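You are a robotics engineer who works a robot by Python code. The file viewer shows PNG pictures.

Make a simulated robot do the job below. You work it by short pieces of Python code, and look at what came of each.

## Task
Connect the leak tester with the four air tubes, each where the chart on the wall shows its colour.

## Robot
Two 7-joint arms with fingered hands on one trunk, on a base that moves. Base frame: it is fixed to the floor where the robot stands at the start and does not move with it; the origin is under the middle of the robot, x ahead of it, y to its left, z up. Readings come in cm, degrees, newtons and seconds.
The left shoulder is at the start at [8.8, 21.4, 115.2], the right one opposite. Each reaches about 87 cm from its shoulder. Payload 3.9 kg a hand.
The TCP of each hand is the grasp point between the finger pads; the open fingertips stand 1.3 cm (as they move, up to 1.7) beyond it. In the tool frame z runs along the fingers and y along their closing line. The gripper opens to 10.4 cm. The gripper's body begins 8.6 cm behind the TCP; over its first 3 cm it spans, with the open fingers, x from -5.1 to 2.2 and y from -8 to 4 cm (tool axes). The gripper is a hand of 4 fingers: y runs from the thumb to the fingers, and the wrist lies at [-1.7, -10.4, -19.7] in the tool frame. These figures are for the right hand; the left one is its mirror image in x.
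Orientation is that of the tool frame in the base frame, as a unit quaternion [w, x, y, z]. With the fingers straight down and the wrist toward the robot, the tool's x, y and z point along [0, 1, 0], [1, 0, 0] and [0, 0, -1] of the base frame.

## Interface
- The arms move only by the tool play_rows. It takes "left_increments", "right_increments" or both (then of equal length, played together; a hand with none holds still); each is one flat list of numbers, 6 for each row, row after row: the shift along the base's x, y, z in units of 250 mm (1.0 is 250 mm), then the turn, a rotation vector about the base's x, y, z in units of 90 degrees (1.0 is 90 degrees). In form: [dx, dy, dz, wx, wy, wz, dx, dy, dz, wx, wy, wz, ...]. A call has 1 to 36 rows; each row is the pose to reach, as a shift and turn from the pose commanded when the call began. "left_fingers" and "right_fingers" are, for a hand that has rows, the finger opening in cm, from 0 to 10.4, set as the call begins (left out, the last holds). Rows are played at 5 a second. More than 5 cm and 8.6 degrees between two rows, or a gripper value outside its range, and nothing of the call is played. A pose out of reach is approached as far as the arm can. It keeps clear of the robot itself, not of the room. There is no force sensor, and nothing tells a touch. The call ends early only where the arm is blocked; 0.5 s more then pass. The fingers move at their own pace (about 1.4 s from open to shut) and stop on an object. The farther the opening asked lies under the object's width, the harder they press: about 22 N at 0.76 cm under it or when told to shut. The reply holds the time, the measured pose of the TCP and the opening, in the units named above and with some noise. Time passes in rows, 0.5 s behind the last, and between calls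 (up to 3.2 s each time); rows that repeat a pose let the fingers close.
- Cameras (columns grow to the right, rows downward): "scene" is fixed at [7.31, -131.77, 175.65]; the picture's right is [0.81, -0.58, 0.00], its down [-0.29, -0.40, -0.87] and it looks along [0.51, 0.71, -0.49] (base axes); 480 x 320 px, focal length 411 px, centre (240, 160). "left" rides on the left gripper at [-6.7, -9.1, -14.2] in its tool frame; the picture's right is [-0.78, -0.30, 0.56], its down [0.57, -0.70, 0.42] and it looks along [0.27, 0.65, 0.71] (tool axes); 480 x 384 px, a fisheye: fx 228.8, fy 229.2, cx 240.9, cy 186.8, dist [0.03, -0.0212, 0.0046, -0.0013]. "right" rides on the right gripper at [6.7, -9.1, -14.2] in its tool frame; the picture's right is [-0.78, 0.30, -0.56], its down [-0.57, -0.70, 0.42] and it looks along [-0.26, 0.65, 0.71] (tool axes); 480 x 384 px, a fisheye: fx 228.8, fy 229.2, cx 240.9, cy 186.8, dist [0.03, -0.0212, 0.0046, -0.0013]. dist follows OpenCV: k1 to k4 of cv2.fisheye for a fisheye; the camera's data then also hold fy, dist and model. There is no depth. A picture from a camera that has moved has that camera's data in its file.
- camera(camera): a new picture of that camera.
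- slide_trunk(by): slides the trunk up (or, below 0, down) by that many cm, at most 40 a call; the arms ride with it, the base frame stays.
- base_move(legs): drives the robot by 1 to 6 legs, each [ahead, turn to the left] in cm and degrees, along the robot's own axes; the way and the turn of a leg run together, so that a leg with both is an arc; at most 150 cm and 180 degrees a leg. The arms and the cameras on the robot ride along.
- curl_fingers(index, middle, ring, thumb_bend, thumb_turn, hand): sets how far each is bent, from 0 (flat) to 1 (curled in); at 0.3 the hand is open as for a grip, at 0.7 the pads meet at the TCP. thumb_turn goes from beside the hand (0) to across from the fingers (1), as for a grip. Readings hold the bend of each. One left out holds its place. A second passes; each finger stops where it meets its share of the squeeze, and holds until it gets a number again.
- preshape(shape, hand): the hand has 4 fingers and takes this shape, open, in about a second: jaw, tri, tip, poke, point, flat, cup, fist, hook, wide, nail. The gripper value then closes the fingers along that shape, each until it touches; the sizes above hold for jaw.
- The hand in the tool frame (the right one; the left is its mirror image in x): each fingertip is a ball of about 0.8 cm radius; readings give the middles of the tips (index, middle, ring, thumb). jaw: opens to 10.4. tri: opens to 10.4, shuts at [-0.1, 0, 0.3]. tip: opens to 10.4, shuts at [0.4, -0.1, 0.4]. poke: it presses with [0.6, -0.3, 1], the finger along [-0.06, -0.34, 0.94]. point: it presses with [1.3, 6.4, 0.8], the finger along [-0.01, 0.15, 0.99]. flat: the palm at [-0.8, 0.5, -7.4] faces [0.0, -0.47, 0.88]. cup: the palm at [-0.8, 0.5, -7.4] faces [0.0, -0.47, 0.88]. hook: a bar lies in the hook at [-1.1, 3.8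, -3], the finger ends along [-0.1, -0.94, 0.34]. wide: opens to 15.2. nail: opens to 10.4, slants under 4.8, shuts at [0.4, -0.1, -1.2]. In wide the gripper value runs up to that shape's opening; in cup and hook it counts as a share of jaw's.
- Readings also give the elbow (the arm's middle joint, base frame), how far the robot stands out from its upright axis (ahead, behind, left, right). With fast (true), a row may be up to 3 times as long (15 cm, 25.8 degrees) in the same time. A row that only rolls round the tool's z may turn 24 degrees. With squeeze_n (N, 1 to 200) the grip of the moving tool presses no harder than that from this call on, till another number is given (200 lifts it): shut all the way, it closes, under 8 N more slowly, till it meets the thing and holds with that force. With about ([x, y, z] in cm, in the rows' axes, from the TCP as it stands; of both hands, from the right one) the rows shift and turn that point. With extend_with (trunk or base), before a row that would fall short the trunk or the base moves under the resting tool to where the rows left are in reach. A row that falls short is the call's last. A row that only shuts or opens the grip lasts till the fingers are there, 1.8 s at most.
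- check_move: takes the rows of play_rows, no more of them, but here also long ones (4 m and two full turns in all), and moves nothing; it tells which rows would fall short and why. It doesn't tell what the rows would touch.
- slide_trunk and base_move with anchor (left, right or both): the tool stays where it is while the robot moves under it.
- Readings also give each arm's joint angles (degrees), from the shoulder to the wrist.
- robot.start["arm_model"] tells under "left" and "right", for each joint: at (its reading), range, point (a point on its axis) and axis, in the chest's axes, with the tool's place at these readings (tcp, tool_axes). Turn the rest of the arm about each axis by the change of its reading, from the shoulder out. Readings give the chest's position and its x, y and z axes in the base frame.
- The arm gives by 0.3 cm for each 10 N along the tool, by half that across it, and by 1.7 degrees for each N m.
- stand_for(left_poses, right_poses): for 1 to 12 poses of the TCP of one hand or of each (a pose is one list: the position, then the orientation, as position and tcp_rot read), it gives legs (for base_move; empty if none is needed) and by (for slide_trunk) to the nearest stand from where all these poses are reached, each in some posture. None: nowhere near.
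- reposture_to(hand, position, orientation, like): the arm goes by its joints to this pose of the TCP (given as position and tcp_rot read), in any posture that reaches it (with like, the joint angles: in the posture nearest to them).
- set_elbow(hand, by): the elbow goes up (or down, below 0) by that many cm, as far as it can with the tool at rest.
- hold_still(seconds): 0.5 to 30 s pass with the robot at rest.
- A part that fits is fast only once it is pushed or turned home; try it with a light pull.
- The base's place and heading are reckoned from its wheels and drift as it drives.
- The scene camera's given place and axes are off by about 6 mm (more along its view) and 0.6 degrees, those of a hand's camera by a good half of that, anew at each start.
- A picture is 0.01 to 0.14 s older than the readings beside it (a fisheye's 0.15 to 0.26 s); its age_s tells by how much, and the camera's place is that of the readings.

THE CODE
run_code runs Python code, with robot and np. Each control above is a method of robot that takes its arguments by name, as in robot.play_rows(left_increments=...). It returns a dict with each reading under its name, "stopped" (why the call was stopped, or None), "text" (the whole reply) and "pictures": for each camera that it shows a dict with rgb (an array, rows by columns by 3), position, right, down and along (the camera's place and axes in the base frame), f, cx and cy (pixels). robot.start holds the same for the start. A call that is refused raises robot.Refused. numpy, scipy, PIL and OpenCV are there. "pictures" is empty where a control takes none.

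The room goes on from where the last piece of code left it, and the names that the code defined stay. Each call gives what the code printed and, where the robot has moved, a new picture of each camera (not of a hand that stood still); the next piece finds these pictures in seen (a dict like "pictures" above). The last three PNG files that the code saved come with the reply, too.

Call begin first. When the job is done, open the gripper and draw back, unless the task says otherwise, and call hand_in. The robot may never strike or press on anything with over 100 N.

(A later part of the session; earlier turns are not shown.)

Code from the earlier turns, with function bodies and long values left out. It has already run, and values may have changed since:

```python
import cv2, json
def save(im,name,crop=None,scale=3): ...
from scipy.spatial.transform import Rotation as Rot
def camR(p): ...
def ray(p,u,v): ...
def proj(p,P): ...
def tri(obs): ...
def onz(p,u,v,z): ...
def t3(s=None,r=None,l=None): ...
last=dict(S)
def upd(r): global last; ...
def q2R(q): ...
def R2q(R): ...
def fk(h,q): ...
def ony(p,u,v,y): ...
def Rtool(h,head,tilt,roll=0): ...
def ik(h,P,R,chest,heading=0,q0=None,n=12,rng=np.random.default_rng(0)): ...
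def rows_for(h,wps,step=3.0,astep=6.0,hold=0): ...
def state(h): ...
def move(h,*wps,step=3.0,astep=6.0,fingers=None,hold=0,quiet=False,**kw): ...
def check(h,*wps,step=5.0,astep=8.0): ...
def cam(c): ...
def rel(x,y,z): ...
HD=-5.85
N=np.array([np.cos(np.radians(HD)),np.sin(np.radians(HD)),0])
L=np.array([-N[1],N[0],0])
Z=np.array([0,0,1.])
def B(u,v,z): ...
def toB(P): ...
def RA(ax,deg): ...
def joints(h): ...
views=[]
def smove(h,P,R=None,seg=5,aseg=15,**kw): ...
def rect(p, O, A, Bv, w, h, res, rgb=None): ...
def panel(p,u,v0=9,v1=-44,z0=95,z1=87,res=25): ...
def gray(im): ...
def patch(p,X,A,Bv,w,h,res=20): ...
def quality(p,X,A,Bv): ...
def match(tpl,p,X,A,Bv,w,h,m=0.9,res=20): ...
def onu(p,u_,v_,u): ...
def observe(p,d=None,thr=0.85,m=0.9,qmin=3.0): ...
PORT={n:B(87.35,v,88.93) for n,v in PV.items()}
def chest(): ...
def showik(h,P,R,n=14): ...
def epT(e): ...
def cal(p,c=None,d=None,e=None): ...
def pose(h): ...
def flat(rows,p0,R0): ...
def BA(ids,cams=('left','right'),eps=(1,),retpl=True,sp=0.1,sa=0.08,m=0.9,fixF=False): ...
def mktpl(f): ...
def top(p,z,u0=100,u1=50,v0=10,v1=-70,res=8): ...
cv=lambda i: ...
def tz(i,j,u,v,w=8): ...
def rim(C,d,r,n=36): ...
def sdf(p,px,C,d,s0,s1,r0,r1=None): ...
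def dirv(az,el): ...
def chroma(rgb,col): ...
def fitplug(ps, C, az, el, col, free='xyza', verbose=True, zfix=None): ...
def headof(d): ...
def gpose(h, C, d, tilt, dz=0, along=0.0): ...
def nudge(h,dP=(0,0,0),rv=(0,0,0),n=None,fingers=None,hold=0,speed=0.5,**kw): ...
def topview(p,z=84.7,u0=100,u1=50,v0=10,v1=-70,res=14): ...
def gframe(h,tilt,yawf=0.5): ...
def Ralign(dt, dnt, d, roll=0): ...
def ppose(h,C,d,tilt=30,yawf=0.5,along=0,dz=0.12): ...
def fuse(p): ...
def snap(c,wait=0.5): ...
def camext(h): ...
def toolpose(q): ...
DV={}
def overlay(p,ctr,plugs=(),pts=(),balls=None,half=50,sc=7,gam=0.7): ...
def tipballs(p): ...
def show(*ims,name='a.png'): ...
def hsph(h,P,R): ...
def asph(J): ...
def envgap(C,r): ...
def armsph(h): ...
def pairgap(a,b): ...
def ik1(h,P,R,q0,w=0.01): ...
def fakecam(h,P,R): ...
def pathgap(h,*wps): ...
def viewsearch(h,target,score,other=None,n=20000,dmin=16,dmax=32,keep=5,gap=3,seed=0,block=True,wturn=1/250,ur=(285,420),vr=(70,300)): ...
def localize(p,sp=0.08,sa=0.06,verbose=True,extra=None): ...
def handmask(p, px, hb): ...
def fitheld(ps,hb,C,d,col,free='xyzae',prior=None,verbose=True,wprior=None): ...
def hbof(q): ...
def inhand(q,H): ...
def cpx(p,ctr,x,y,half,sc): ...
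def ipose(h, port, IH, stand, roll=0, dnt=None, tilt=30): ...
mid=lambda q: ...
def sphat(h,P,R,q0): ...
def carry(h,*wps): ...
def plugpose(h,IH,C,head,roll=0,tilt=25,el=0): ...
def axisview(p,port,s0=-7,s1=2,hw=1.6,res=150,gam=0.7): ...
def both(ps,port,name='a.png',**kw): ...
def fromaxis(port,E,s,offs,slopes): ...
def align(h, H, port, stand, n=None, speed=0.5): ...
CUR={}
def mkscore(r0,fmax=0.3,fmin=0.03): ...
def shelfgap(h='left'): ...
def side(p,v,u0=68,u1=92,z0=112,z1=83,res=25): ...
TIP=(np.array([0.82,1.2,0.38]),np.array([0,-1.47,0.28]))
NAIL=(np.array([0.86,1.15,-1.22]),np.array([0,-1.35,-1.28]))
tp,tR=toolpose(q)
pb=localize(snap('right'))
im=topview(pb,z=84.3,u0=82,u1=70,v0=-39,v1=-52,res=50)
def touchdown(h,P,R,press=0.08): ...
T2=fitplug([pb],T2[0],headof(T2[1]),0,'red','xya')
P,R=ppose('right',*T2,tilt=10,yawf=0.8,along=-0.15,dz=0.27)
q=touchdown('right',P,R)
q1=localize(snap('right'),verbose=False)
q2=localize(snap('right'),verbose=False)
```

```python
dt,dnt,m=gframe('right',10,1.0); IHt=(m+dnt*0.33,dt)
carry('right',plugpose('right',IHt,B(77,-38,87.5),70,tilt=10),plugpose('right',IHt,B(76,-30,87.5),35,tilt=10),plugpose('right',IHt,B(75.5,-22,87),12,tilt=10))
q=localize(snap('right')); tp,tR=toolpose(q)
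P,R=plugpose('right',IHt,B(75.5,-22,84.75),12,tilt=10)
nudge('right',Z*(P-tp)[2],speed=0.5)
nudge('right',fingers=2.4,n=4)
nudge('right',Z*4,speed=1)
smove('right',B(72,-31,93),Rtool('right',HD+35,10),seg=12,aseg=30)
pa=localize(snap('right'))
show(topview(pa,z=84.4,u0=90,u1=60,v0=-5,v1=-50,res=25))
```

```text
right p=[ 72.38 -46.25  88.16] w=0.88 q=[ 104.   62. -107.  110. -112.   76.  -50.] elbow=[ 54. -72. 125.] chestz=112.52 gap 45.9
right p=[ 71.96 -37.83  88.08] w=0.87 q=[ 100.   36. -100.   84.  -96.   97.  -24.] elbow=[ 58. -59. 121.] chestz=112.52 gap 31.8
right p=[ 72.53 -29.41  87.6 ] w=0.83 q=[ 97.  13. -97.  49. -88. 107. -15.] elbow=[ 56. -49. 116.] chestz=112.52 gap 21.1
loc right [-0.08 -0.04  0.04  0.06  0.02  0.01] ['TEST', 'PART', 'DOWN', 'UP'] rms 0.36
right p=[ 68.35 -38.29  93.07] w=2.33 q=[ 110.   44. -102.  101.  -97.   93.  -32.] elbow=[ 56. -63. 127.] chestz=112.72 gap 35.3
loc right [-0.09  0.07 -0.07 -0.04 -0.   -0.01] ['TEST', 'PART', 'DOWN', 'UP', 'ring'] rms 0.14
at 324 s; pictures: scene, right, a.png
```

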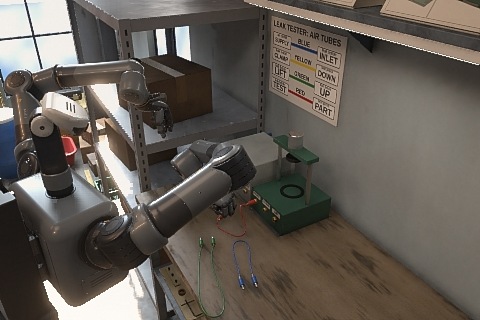

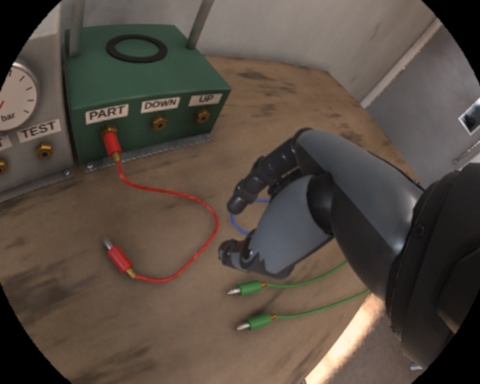

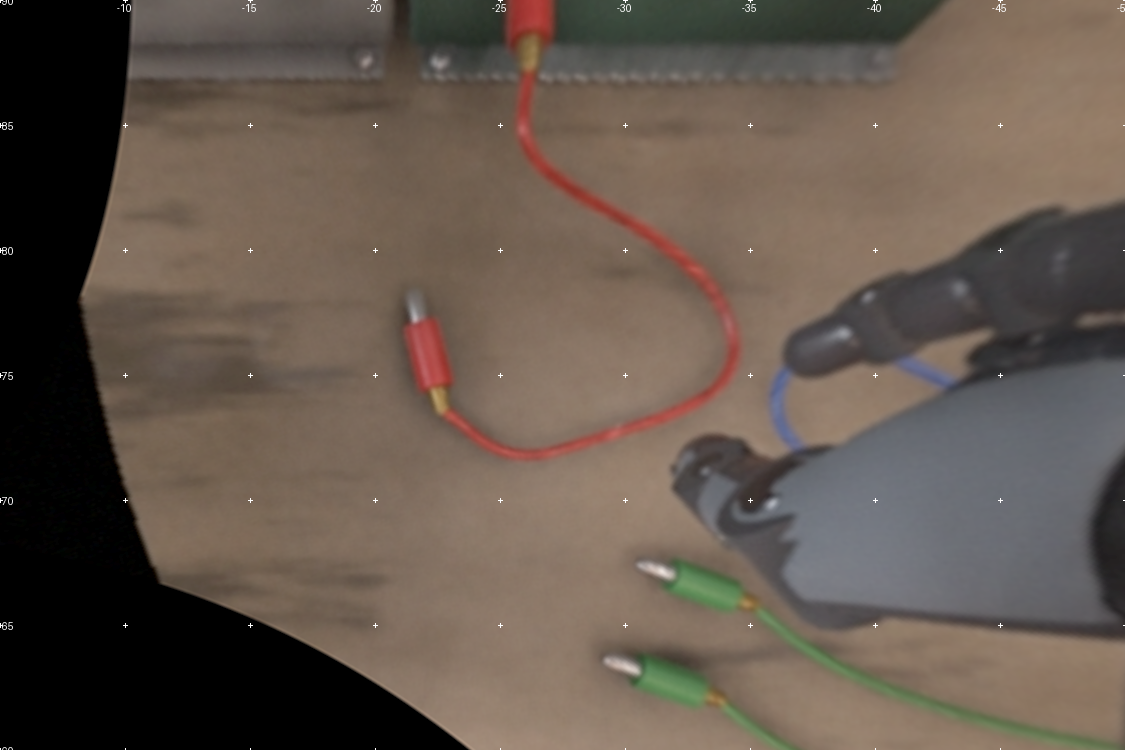

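```python
TI,TT=NAIL
T2=fitplug([pa],B(75.7,-22.1,84.68),HD+12,0,'red','xya')
dt,dnt,m=gframe('left',25,1.0); IHl0=(m+dnt*0.2,dt)
QL=[110,30,-115,70,-90,90,-10]
for roll in (0,-15,-30):
    P,R=ipose('left','TEST',IHl0,-1.4,roll,tilt=25); oth=sphat('left',P,R,QL)
P,R=ipose('left','TEST',IHl0,1,-15,tilt=25); oth=sphat('left',P,R,QL)
tgt=PORT['TEST']-N*1.5; r0=tgt-fakecam('left',P,R)['position']; r0-=N*(r0@N); r0/=np.linalg.norm(r0); print(toB(r0))
smove('right',B(74,-50,97),Rtool('right',HD+70,10),seg=12,aseg=30)
V=viewsearch('right',tgt,mkscore(r0),other=oth,n=80000,gap=2.5,keep=8,dmin=14,dmax=30,ur=(290,440),vr=(50,340),wturn=1/400)
```

```text
red B [ 75.69 -22.13  84.68] head 14.1 el 0.0 hl 1.27 r 0.68 rms 0.08
left q [ 101.   14. -108.   44.  -93.   84.  -30.] err 0.00 margin 31 wrist [ 80. -29. 106.] cam [ 88.9 -24.8 104.6] env [-0.4  1.8  2.9  2.4  0.4  1.2  2.1  4.   7.2  3. ]
left q [  98.   24. -103.   50.  -86.   78.  -32.] err 0.00 margin 37 wrist [ 80. -24. 109.] cam [ 88.9 -20.5 105.9] env [-0.4  1.8  3.1  2.4  0.3  0.4  1.7  2.7  6.3  2.8]
left q [ 94.  31. -97.  53. -79.  71. -37.] err 0.00 margin 44 wrist [ 80. -19. 109.] cam [ 88.9 -16.  106. ] env [-0.4  1.8  3.3  2.4 -0.3  0.2  1.7  2.5  6.   2.9]
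left q [  99.   28. -103.   59.  -87.   77.  -27.] err 0.00 margin 38 wrist [ 78. -24. 109.] cam [ 86.5 -20.5 105.9] env [1.8 3.9 4.  4.8 2.1 2.7 4.1 4.9 7.9 3.1]
[-0.    0.15 -0.99]
right p=[ 68.68 -57.23  96.95] w=2.33 q=[ 114.  102. -110.  130. -112.   67.  -86.] elbow=[ 39. -85. 125.] chestz=112.6 gap 60.8
0 score 0.18 TCP [ 72. -22.  90.] view [ 0.13  0.92 -0.37] d 18 [ 43. 253.] [ 74.  58. -92.  88. -29.  55. -44.] turn 124 gaps 2 3
1 score 0.14 TCP [ 71. -21.  92.] view [ 0.16  0.85 -0.5 ] d 17 [ 48. 124.] [ 66.  58. -85.  89. -29.  52. -70.] turn 112 gaps 2 3
2 score 0.13 TCP [ 71. -26.  93.] view [ 0.1   0.93 -0.36] d 22 [ 60. 134.] [ 60.  66. -83.  93. -20.  54. -86.] turn 116 gaps 2 5
3 score 0.13 TCP [ 71. -25.  89.] view [ 0.13  0.91 -0.4 ] d 20 [ 46. 295.] [ 80.  60. -96.  89. -34.  61. -34.] turn 120 gaps 2 5
4 score 0.12 TCP [ 75. -23.  92.] view [ 0.11  0.94 -0.33] d 22 [105. 195.] [ 59.  64. -81.  96. -27.  37. -63.] turn 126 gaps 2 3
5 score 0.11 TCP [ 71. -25.  95.] view [ 0.1   0.93 -0.36] d 22 [ 60. 134.] [ 60.  66. -83.  95. -15.  54. -80.] turn 124 gaps 3 4
6 score 0.10 TCP [ 88. -31. 104.] view [ 0.27  0.95 -0.14] d 26 [ 43. 309.] [  60.   59.  -75.   66. -125.  -72. -155.] turn 124 gaps 2 6
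7 score 0.09 TCP [ 75. -26.  92.] view [ 0.04  0.92 -0.4 ] d 23 [104. 168.] [ 61.  67. -82.  93. -27.  45. -80.] turn 112 gaps 2 4
at 328 s; pictures: scene, right
```

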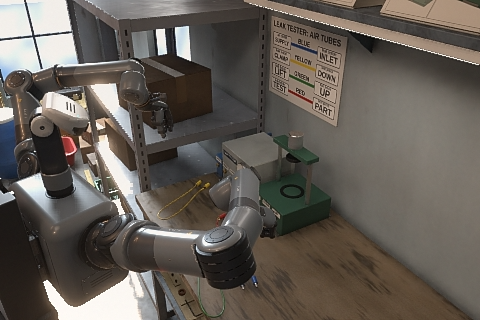

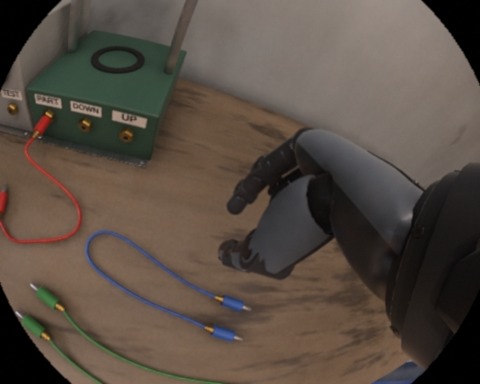

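```python
RV=V[2][1]; print(toB(fakecam('right',V[2][0],RV)['position']))
g=pathgap('right',(B(70,-52,99),RV))
smove('right',B(70,-52,99),RV,seg=10,aseg=25)
upd(robot.preshape(shape='nail',hand='left'))
nudge('left',fingers=1.0,n=5); print(last['left_fingertips'])
nudge('left',fingers=2.4,n=4); print(last['left_fingertips'])
P,R=ppose('left',*T2,tilt=25,yawf=0.9,dz=0.2)
g=pathgap('left',(B(72,-15,100),Rtool('left',HD-20,20)),(P+Z*4-N*3+L*1,R),(P,R))
```

```text
[ 83.64 -38.26  96.8 ]
path min: hand-env, arm-env, other arm, joint margin, -ik err [ 8.18 16.33 29.6  19.23 -0.  ] end q [  58.  102.  -90.   98.  -12.   82. -103.]
right p=[ 64.29 -58.82  98.97] w=2.33 q=[  85.  102. -120.   98.  -10.   82. -107.] elbow=[ 38. -86. 121.] chestz=112.83 gap 69.0
[[-0.79, 1.23, -1.2], [1.15, -0.41, -4.51], [2.98, -0.68, -5.37], [-0.12, -1.41, -1.34]]
[[-0.94, 1.85, -1.15], [1.15, -0.41, -4.51], [2.98, -0.68, -5.37], [-0.04, -2.13, -1.29]]
path min: hand-env, arm-env, other arm, joint margin, -ik err [-2.2   9.67 10.48 25.66 -0.  ] end q [ 103.   15. -112.   64.  -86.   89.   -1.]
at 340 s; pictures: scene, right, left
```

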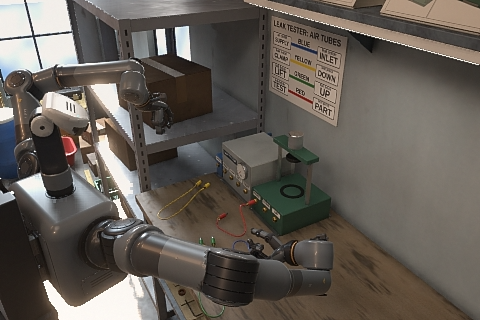

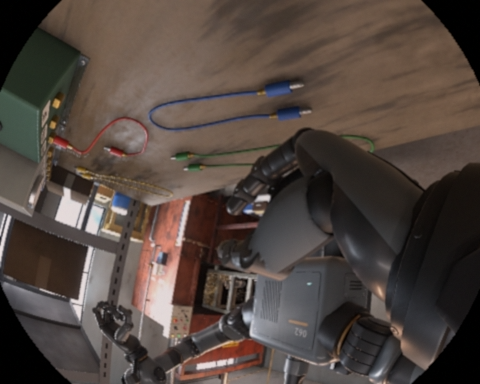

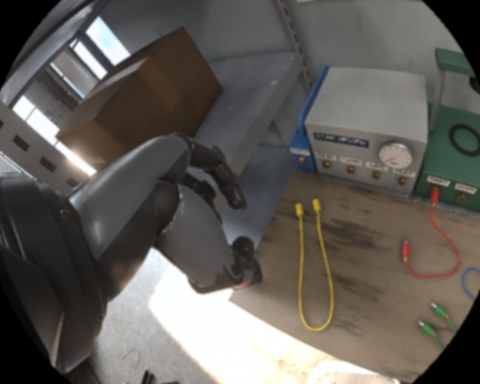

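```python
def hoverfit(h,T,col,tilt=25,yawf=0.9,dz=0.2,name='a.png'):
    P,R=ppose(h,*T,tilt=tilt,yawf=yawf,dz=dz); d=T[1]
    smove(h,P+Z*3.5-d*3.2,R,seg=10,aseg=25)
    q=localize(snap(h)); T=fitplug([q],T[0],headof(T[1]),0,col,'xya')
    P,R=ppose(h,*T,tilt=tilt,yawf=yawf,dz=dz)
    return T,P,R,q
def grab(h,P,R,lift=3,press=0.12):
    q=touchdown(h,P,R,press)
    nudge(h,fingers=0.0,n=8,squeeze_n=15)
    q1=localize(snap(h),verbose=False); print('w',last[h+'_gripper_width'],[toB(b[0]) for b in tipballs(q1)])
    nudge(h,Z*lift,speed=0.5)
    q2=localize(snap(h),verbose=False); print('w',last[h+'_gripper_width'],q2['tips'][[0,3]].ravel())
    show(*[overlay(x,np.mean([b[0] for b in tipballs(x)],0),half=45,sc=5) for x in (q,q1,q2)]); return q2
smove('left',B(72,-15,100),Rtool('left',HD-20,20),seg=8,aseg=20)
T2,P,R,q=hoverfit('left',T2,'red')
q2=grab('left',P,R)
```

```text
left p=[ 70.14 -22.33 100.03] w=2.38 q=[ 130.   52. -118.  107.  -96.   70.  -43.] elbow=[ 40.  -4. 135.] chestz=112.77 gap 18.2
left p=[ 69.94 -30.23  87.08] w=2.38 q=[ 112.   18. -115.   74.  -78.   87.    3.] elbow=[ 49. -17. 124.] chestz=112.77 gap 22.4
loc left [-0.11 -0.11  0.08 -0.01 -0.08 -0.11] ['INLET', 'CLAMP', 'LIFT', 'TEST', 'PART', 'logo'] rms 0.08
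red B [ 75.62 -22.15  84.68] head 14.1 el 0.0 hl 1.27 r 0.68 rms 0.07
left p=[ 73.04 -29.99  86.12] w=2.38 q=[ 109.   15. -116.   66.  -79.   87.   -2.] elbow=[ 50. -18. 122.] chestz=112.77 gap 22.9
left p=[ 72.96 -29.51  84.65] w=2.38 q=[ 108.   15. -116.   65.  -80.   86.   -2.] elbow=[ 50. -18. 121.] chestz=112.77 gap 22.8
down [-0.02  0.11  0.09] [array([ 75.05, -20.11,  84.86]), array([ 76.28, -24.  ,  85.07])]
w 0.9 [array([ 75.3 , -21.15,  85.  ]), array([ 75.84, -23.51,  84.95])]
w 0.88 [-0.79  0.83 -1.17 -0.02 -1.51 -1.36]
at 357 s; pictures: scene, left, a.png
```

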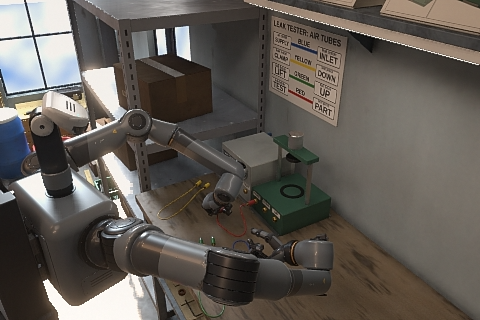

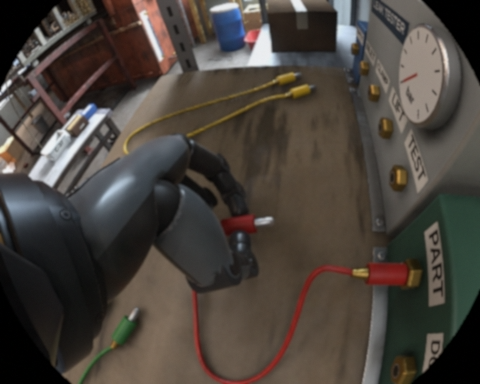

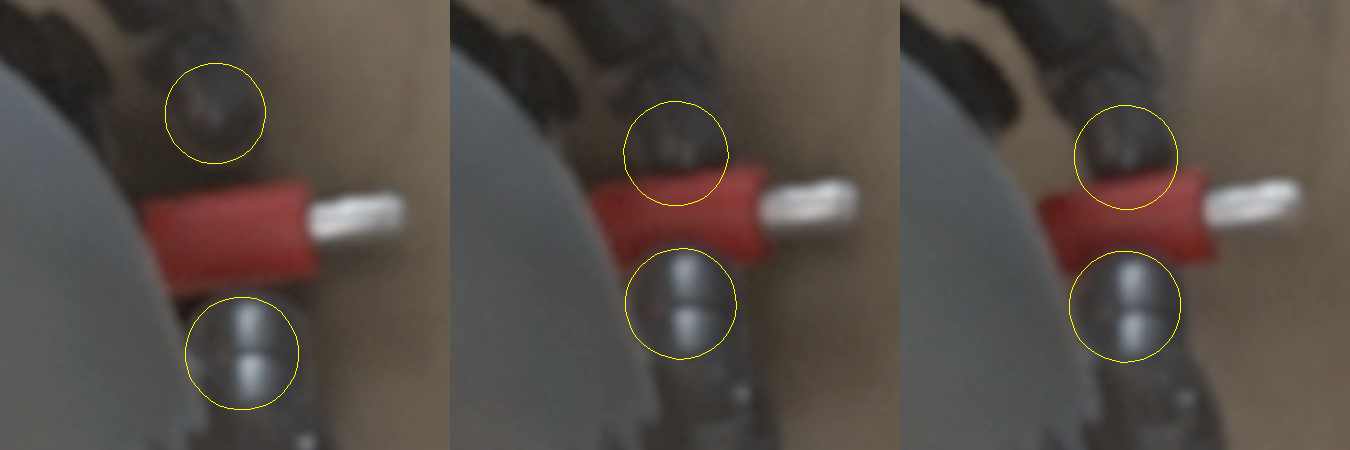

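```python
def estIH(q,col,tilt=25,deep=0.25):
    h=q['cam']; tp,tR=toolpose(q); ti,tt=q['tips'][0],q['tips'][3]; a=(ti-tt)/np.linalg.norm(ti-tt); mid=(ti+tt)/2
    dt,dnt,m=gframe(h,tilt,1.0)
    def prior(C,d):
        c=tR.T@(C-tp)-mid; dd=tR.T@d
        return np.array([(c@a)/0.05,(c@dnt-deep)/0.2,(dd@a)/0.04,(dd@dnt)/0.07])*0.3
    H=fitheld([q],hbof(q),tp+tR@(mid+dnt*deep),tR@dt,col,'xyzae',prior=prior); return inhand(q,H),H
IH,H=estIH(q2,'red')
carry('left',ipose('left','TEST',IH,2.5,-15,tilt=25))
def camto(h,Cb,R):
    return Cb-R@camext(h)[0]
Pv=camto('right',B(85,-39,97.5),RV); print(toB(Pv))
g=pathgap('right',(Pv-L*8,RV),(Pv,RV)); print(g[-1])
```

```text
red B [ 75.65 -22.26  87.5 ] head 15.3 el 9.5 rms 0.10
in hand c [-0.27 -0.24 -1.16] d [-0.93 -0.27  0.25] | vs tips: along -0.13 lateral 0.06 deep(out) 0.14 yaw 3.2
left p=[ 79.82 -26.43  87.79] w=0.88 q=[ 103.   27. -111.   57.  -76.   78.  -38.] elbow=[ 50. -12. 121.] chestz=112.92 gap 17.0
[ 72.49 -26.65  93.47]
path min: hand-env, arm-env, other arm, joint margin, -ik err [ 2.65  7.26  5.28 38.53 -0.  ] end q [ 64.  66. -88.  91. -15.  55. -89.]
[ 2.65  7.26  5.28 52.64 -0.  ]
at 359 s; pictures: scene, left
```

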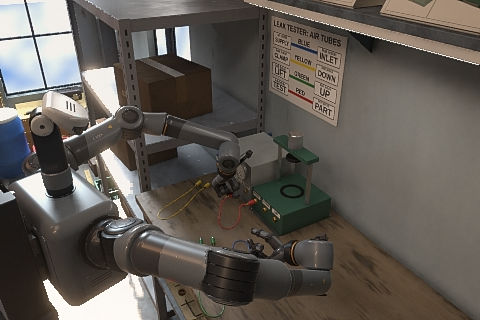

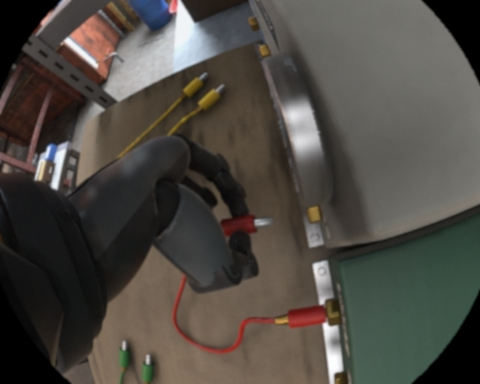

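```python
smove('right',Pv-L*8,RV,seg=10); smove('right',Pv,RV,seg=10)
a=localize(snap('right')); b=localize(snap('left',0))
E=both([b,a],'TEST',s0=-9,s1=1.5,res=130)
```

```text
right p=[ 68.69 -41.85  93.41] w=2.33 q=[  85.   77. -119.   98.    3.   60. -107.] elbow=[ 50. -80. 118.] chestz=112.59 gap 64.3
right p=[ 69.37 -33.85  93.54] w=2.33 q=[  84.   67. -115.   96.    6.   52. -104.] elbow=[ 53. -76. 118.] chestz=113.05 gap 56.5
loc right [-0.   -0.11 -0.04  0.01 -0.    0.01] ['PART'] rms 0.01
loc left [0. 0. 0. 0. 0. 0.] [] rms -1.00
at 364 s; pictures: scene, right, a.png
```

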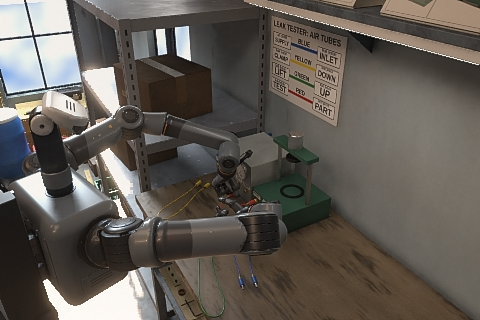

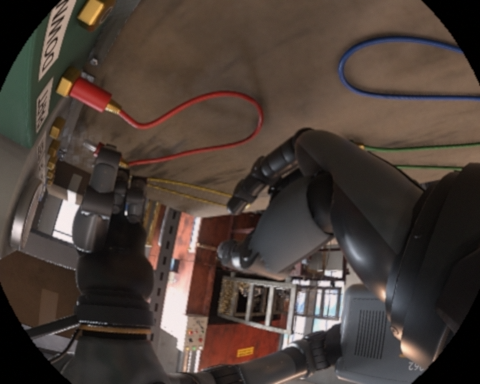

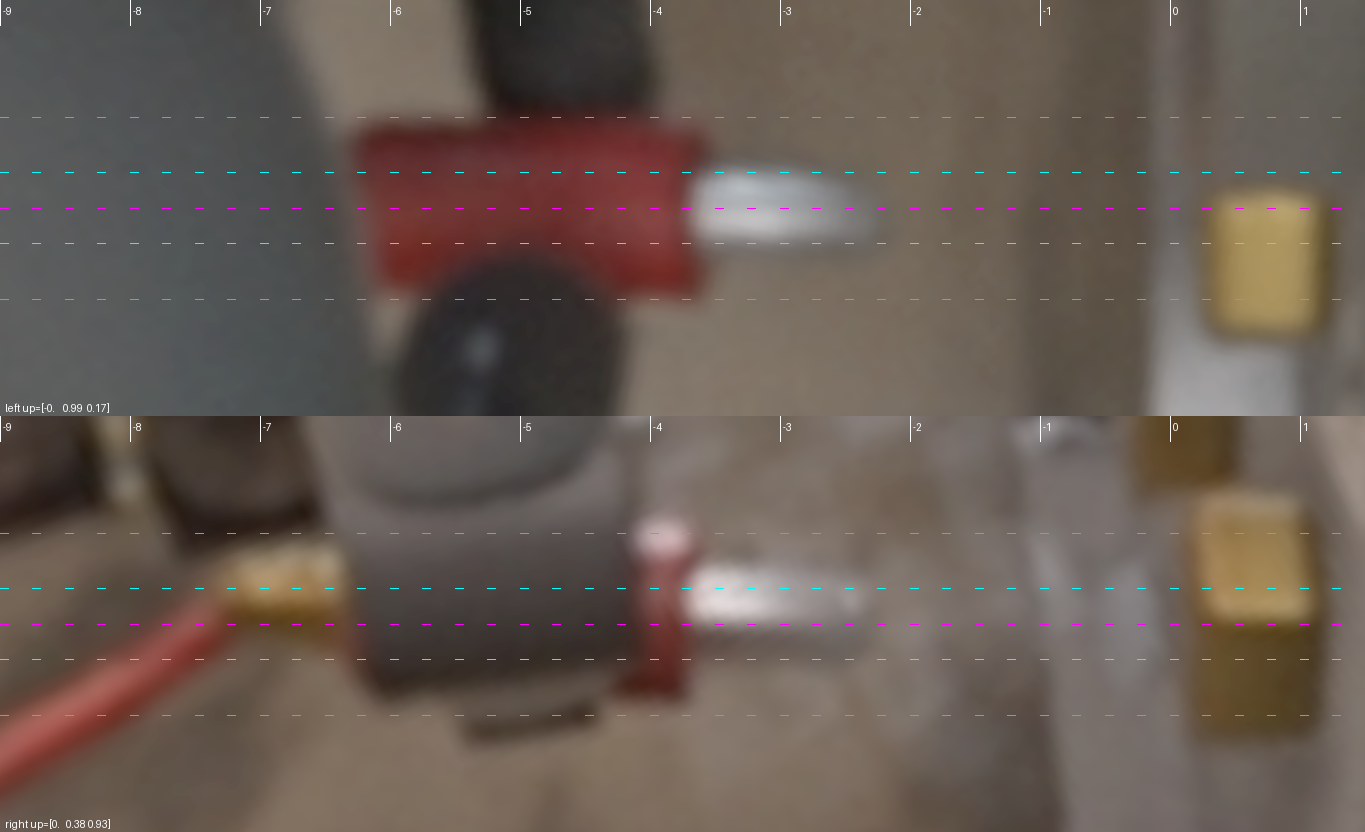

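```python
H=fromaxis('TEST',E,-2.3,[0.02,0.04],[-0.01,-0.03]); IH=inhand(b,H); CUR['left']=toolpose(b)[0]
show(side(a,-21,u0=70,u1=94,z0=116,z1=83),side(a,-25,u0=70,u1=94,z0=116,z1=83))
P,R=ipose('left','TEST',IH,-1.4,-15,tilt=25); oth=sphat('left',P,R,QL)
```

```text
tip off v,z [0.01 0.04] dir deg [-0.29 -1.74]
in hand c [-0.27 -0.13 -1.11] d [-0.92 -0.26  0.28] | vs tips: along -0.23 lateral 0.18 deep(out) 0.15 yaw -0.8
left q [  97.   21. -103.   43.  -83.   81.  -44.] err 0.00 margin 34 wrist [ 82. -23. 109.] cam [ 90.6 -20.7 105.5] env [-0.4  1.3  2.4  1.4  0.2 -0.3  0.6  1.6  5.5  2.4]
at 364 s; pictures: a.png
```

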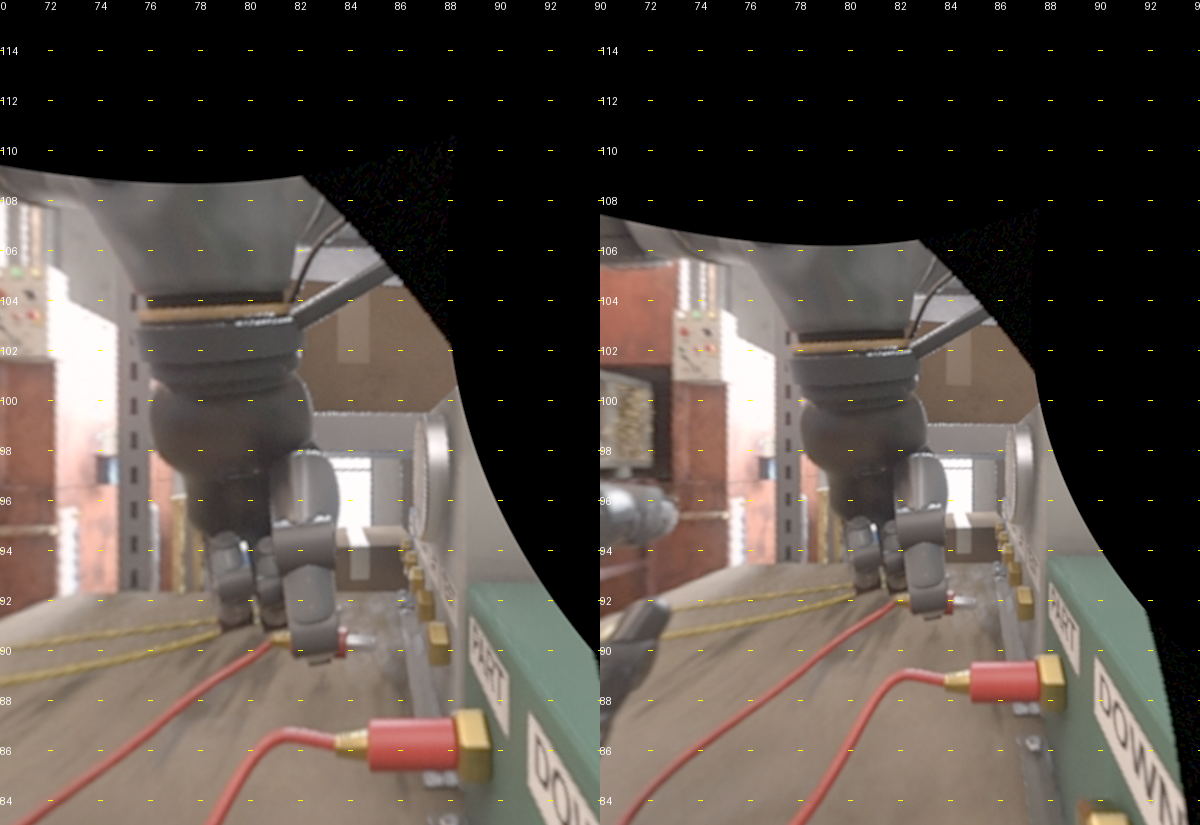

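```python
dR=DV[a['id']]; aref=a
def still(c,ref):
    p=snap(c,0); q=dict(ref); q['rgb']=p['rgb']; return q
align('left',H,'TEST',0.35)
b=localize(snap('left')); a=still('right',aref)
E=both([b,a],'TEST',s0=-7,s1=1.5,res=160)
```

```text
loc left [0. 0. 0. 0. 0. 0.] [] rms -1.00
at 366 s; pictures: scene, left, a.png
```

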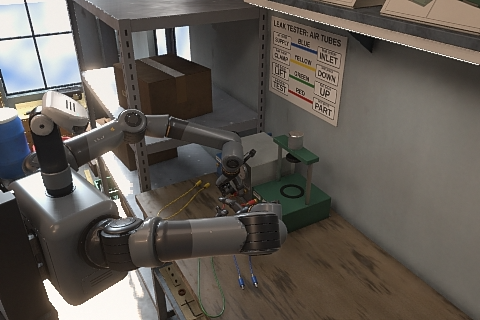

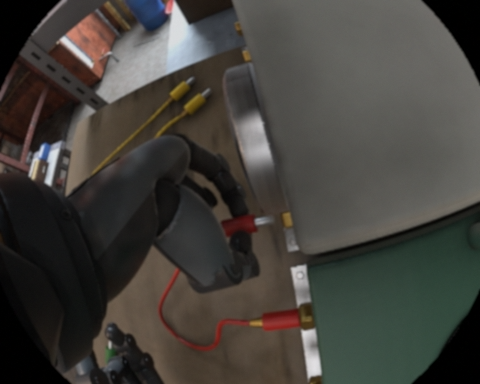

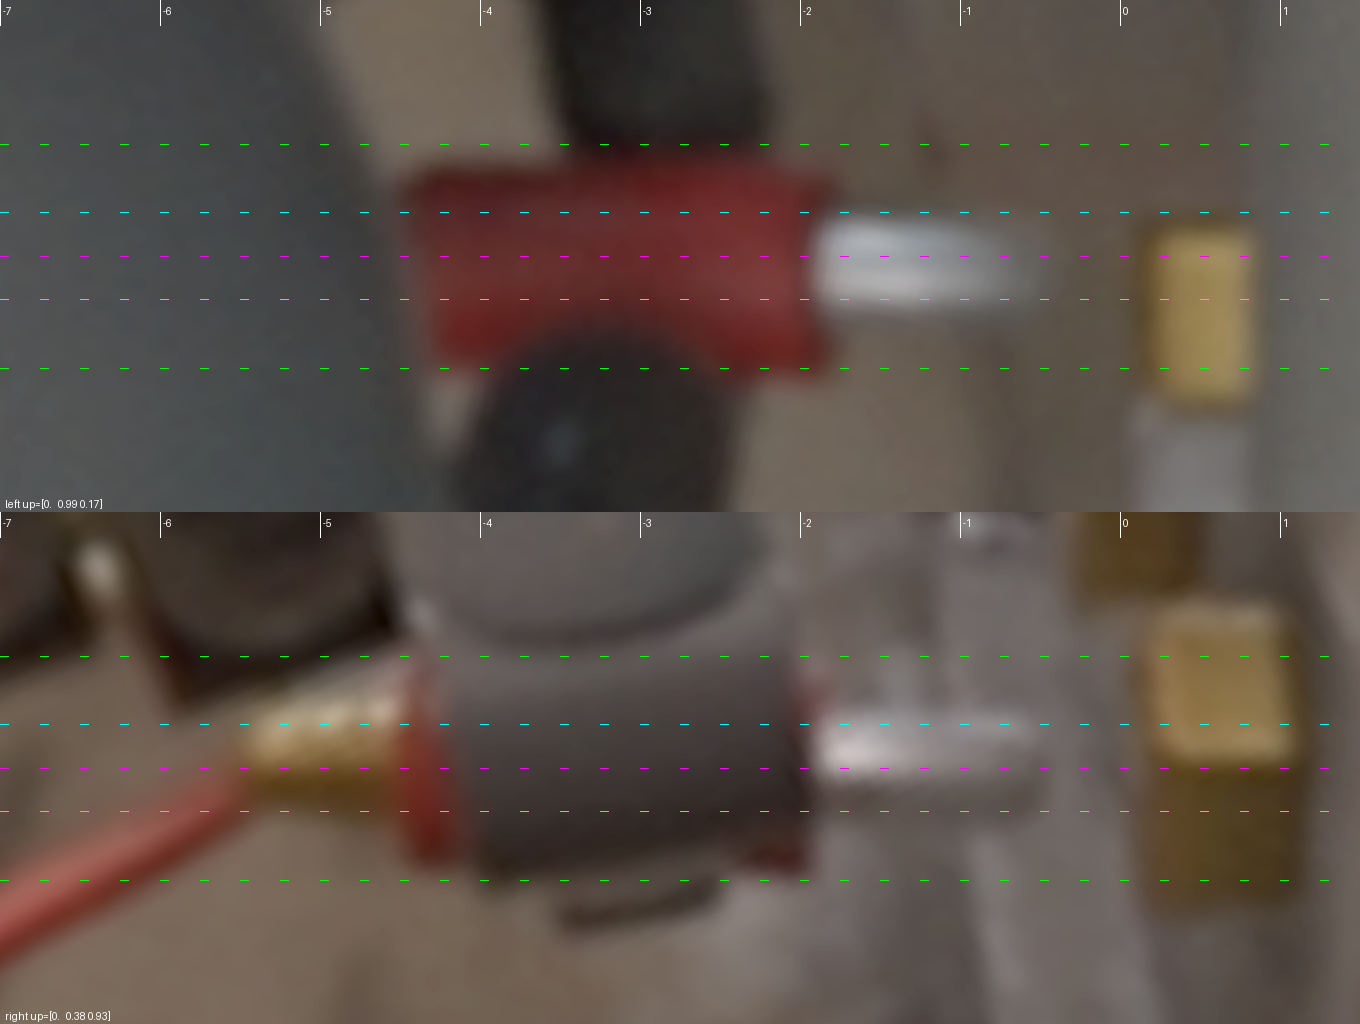

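```python
nudge('left',L*0.092+N*0.25,speed=0.15)
nudge('left',N*0.75,speed=0.12)
b=cal(snap('left')); a=still('right',aref)
print(toB(toolpose(b)[0]),last['left_gripper_width'])
E=both([b,a],'TEST',s0=-6,s1=1.5,res=130,hw=1.3)
```

```text
[ 84.99 -18.02  87.77] 0.89
at 369 s; pictures: scene, left, a.png
```

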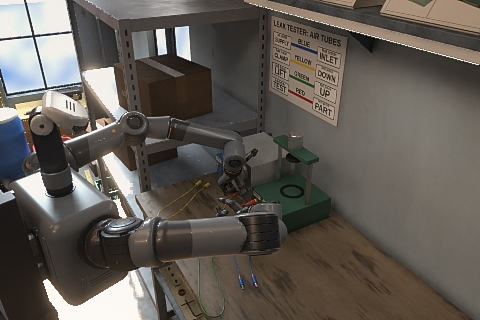

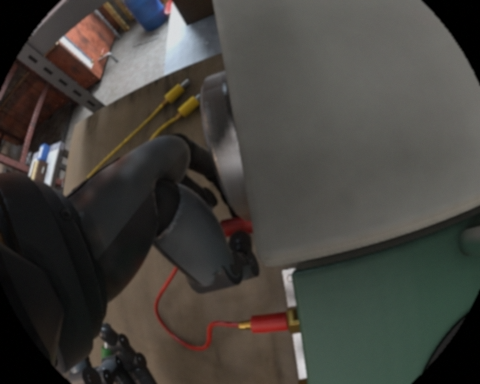

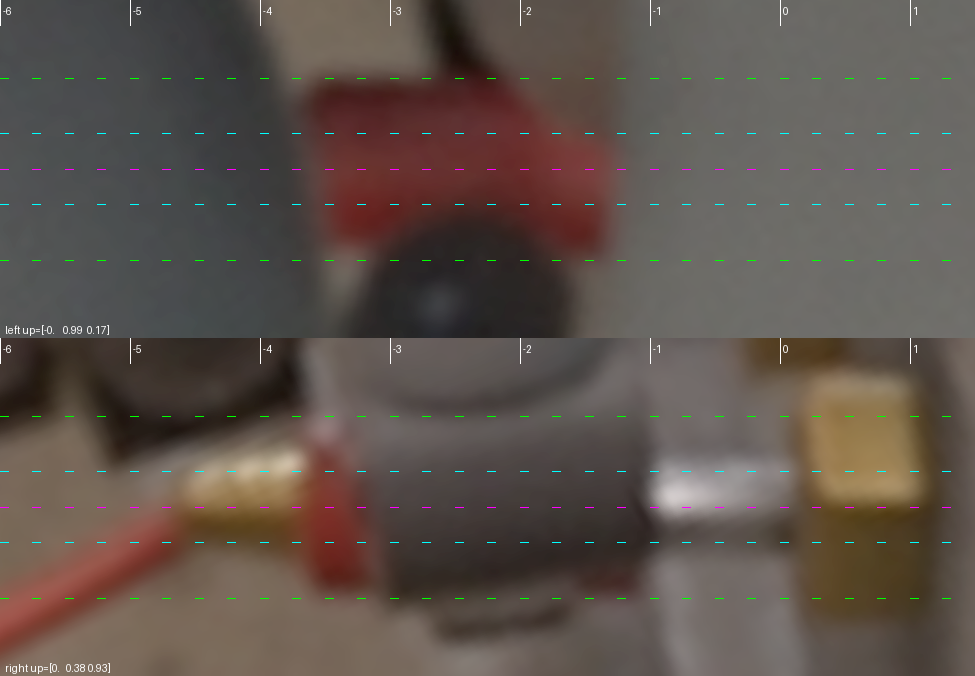

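```python
def push(h,port,aref,steps,name='a.png',sq=True):
    o='right' if h=='left' else 'left'; seq=[]
    if sq: nudge(h,fingers=0.0,n=3,squeeze_n=22)
    for dn in steps:
        nudge(h,N*dn,speed=0.12 if dn>0 else 0.2)
        b=cal(snap(h)); a=still(o,aref); seq.append(a); print('%.2f'%dn,toB(toolpose(b)[0]),last[h+'_gripper_width'],b['tips'][[0,3]].ravel())
    both(seq,port,s0=-6,s1=1.5,res=100,hw=1.1,name=name); return a,b
a,b=push('left','TEST',aref,[0.4,0.35,0.3,0.25])
```

```text
0.40 [ 85.36 -17.94  87.76] 0.7 [-0.8   0.86 -1.25  0.06 -1.39 -1.29]
0.35 [ 85.54 -17.98  87.81] 0.7 [-0.8   0.86 -1.25  0.08 -1.31 -1.36]
0.30 [ 85.66 -17.92  87.7 ] 0.75 [-0.8   0.86 -1.25  0.08 -1.31 -1.36]
0.25 [ 85.73 -18.03  87.8 ] 0.75 [-0.8   0.86 -1.25 -0.04 -1.21 -1.47]
at 375 s; pictures: scene, left, a.png
```

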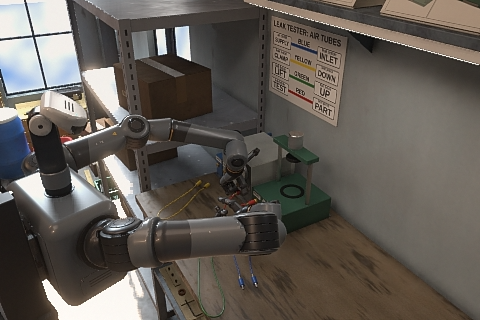

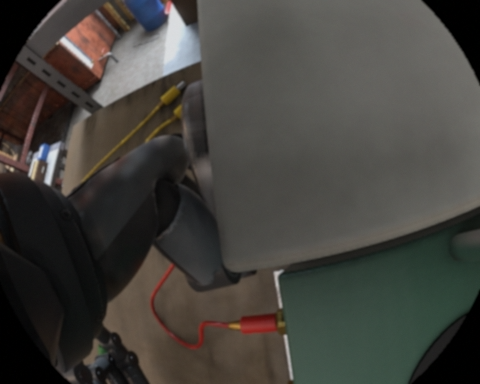

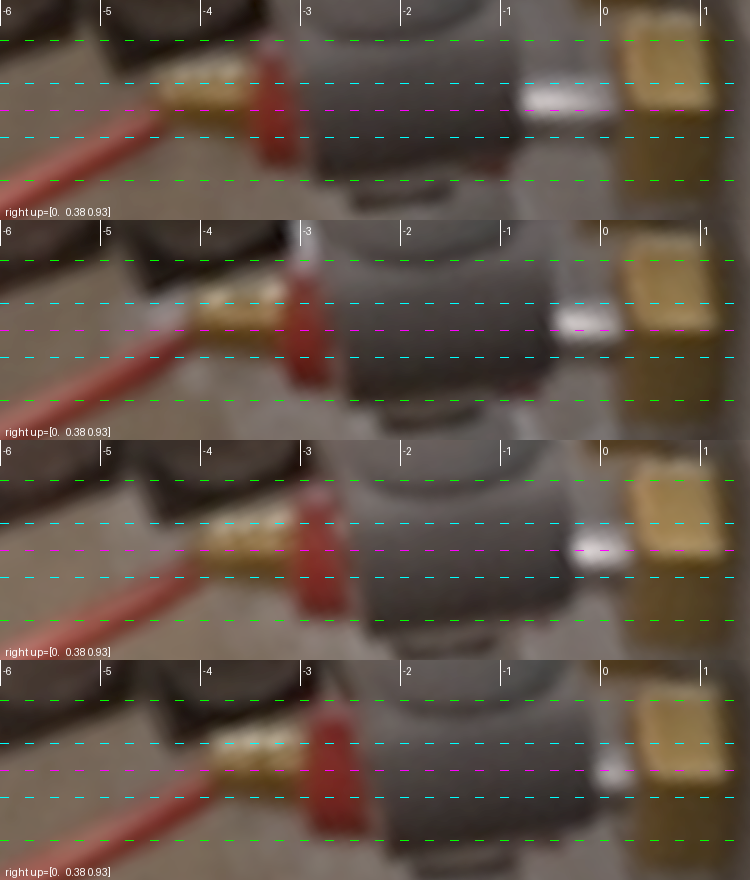

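```python
a0=a
a,b=push('left','TEST',aref,[0.2,0.2],sq=False)
show(side(a0,-19,u0=76,u1=92,z0=106,z1=85,res=35),side(a,-19,u0=76,u1=92,z0=106,z1=85,res=35),name='b.png')
```

```text
0.20 [ 85.9  -18.02  87.73] 0.75 [-0.8   0.86 -1.25 -0.04 -1.21 -1.47]
0.20 [ 86.26 -18.03  87.77] 0.76 [-0.8   0.86 -1.25 -0.01 -1.36 -1.37]
at 377 s; pictures: scene, left, a.png, b.png
```

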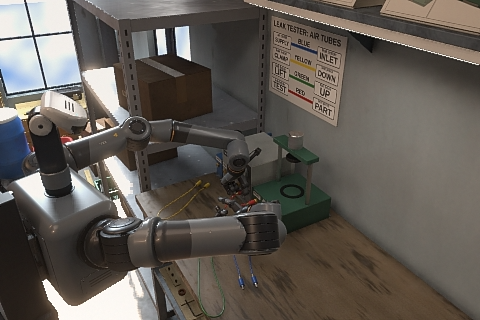

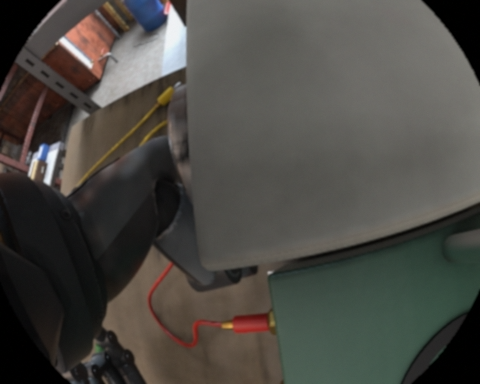

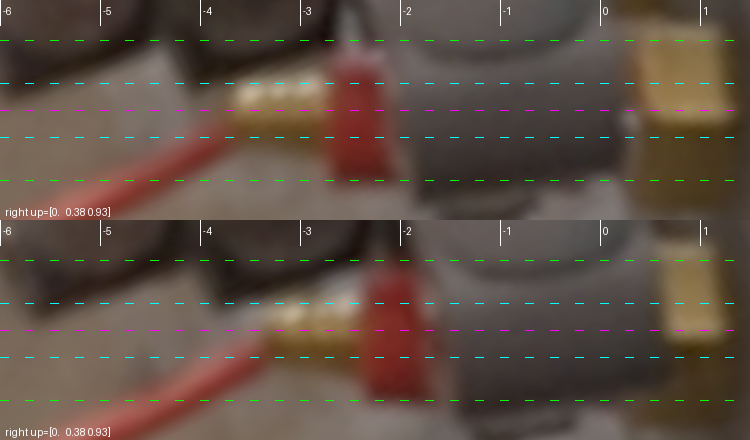

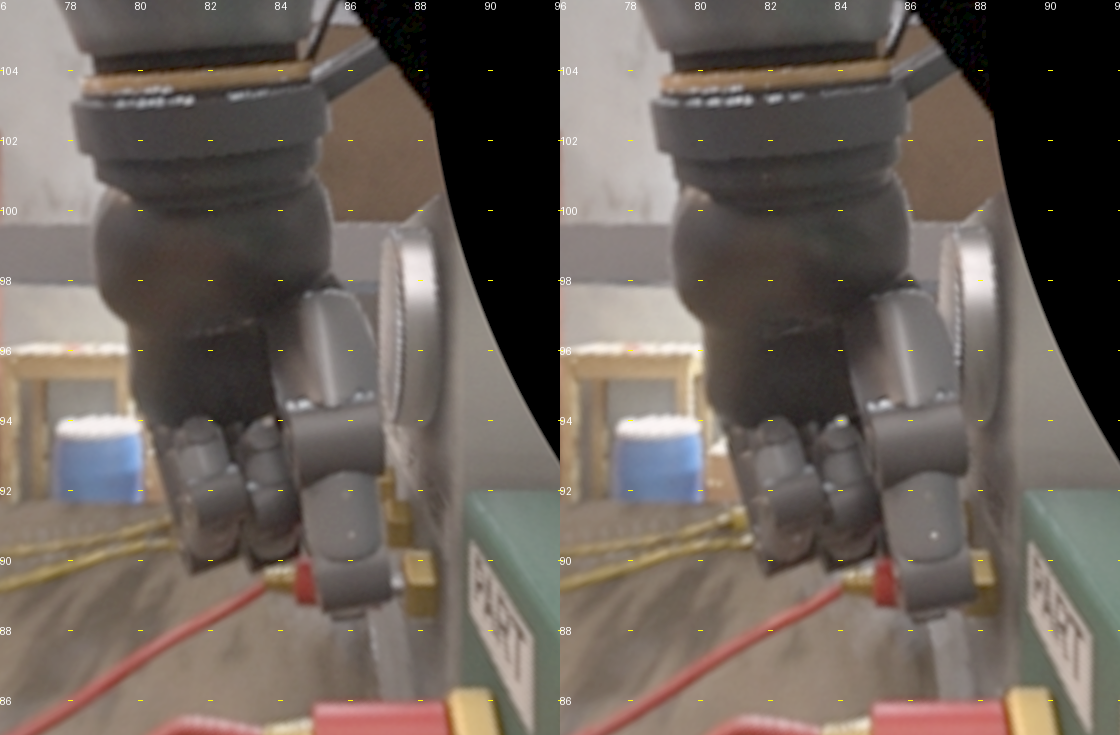

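```python
a,b=push('left','TEST',aref,[0.15,-0.68,-0.35],sq=False)
def release(h,back=0.3,w=2.6,tilt=25):
    nudge(h,N*back,speed=0.2)
    nudge(h,fingers=w,n=5)
    up=-pose(h)[1]@gframe(h,tilt,1)[1]
    nudge(h,up*2.5-N*1.2,speed=0.6)
    nudge(h,Z*2.5-N*5,speed=1.5)
release('left')
b=localize(snap('left')); a=still('right',aref)
E=both([b,a],'TEST',s0=-6,s1=1.5,res=110,hw=1.3,name='b.png')
```

```text
0.15 [ 86.3  -18.03  87.77] 0.76 [-0.8   0.86 -1.25 -0.01 -1.36 -1.37]
-0.68 [ 86.13 -18.05  87.81] 0.76 [-0.85  0.89 -1.2  -0.17 -1.51 -1.32]
-0.35 [ 86.06 -18.03  87.74] 0.69 [-0.78  0.75 -1.18 -0.23 -1.52 -1.25]
loc left [0. 0. 0. 0. 0. 0.] [] rms -1.00
at 387 s; pictures: scene, left, a.png, b.png
```

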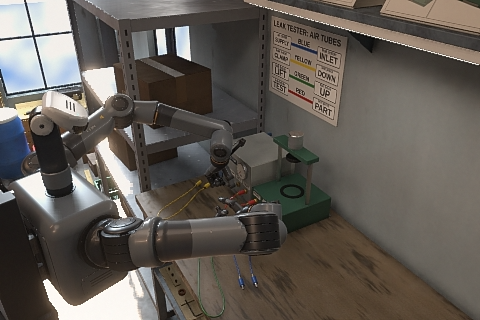

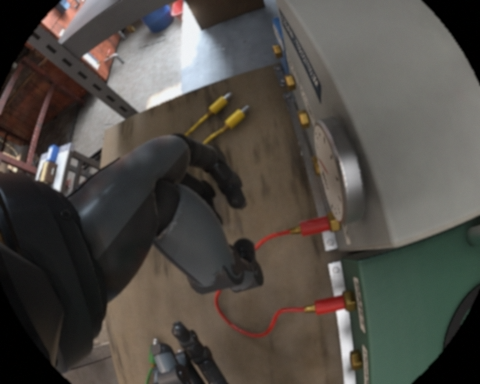

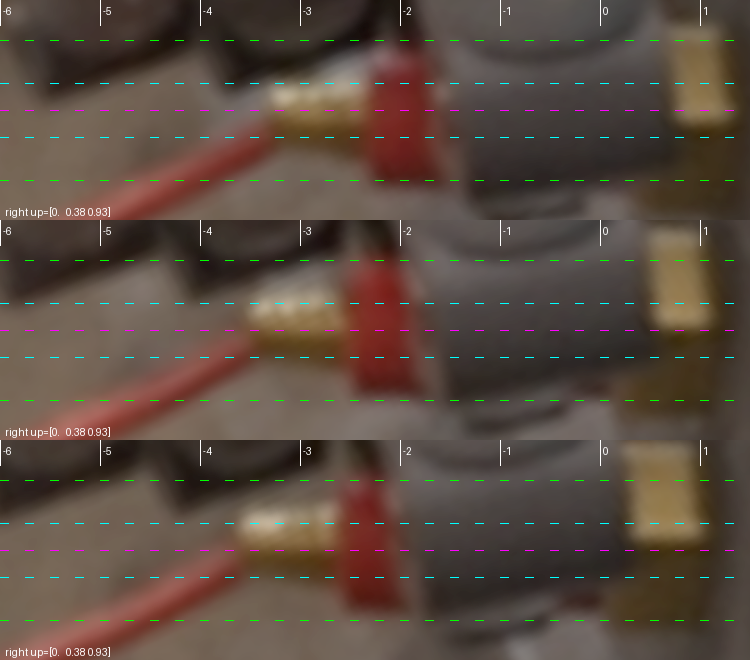

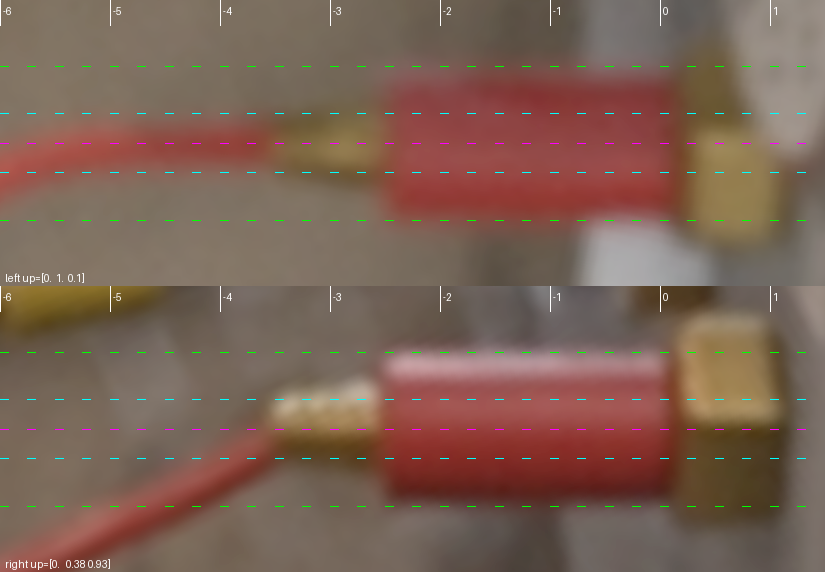

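```python
smove('right',B(70,-50,98),RV,seg=12)
upd(robot.preshape(shape='tip',hand='left'))
TI,TT=TIP
Y1=fitplug([cv(6),cal(views[9],d=DV[9])],B(77.0,1.8,84.68),HD+33,0,'yellow','xya'); Y2=fitplug([cv(6),cal(views[9],d=DV[9])],B(79.2,-1.5,84.68),HD+33,0,'yellow','xya')
P,R=ppose('left',*Y1,tilt=12,yawf=0.3,dz=0.45)
g=pathgap('left',(P+Z*6-Y1[1]*4,R),(P,R))
smove('left',P+Z*6-Y1[1]*4,R,fingers=1.9,seg=6)
q=localize(snap('left'))
show(topview(q,z=84.68,u0=90,u1=55,v0=10,v1=-25,res=25))
```

```text
right p=[ 64.58 -57.06  97.98] w=2.33 q=[  86.   99. -122.   99.   -8.   78. -108.] elbow=[ 40. -86. 121.] chestz=112.94 gap 68.8
yellow B [77.53  2.22 84.68] head 28.9 el 0.0 hl 1.27 r 0.68 rms 0.21
yellow B [79.62 -1.12 84.68] head 27.5 el 0.0 hl 1.27 r 0.68 rms 0.20
path min: hand-env, arm-env, other arm, joint margin, -ik err [-0.75  5.2  26.26 22.09 -0.  ] end q [  95.   39. -111.   58.  -91.   90.  -33.]
left p=[73.08 -7.41 91.3 ] w=1.91 q=[ 109.   45. -121.   73.  -82.   89.  -28.] elbow=[ 46.  -4. 126.] chestz=113.07 gap 12.2
loc left [-0.02 -0.02  0.03 -0.02 -0.02 -0.02] ['SUPPLY', 'INLET'] rms 0.08
at 395 s; pictures: scene, right, left, a.png
```

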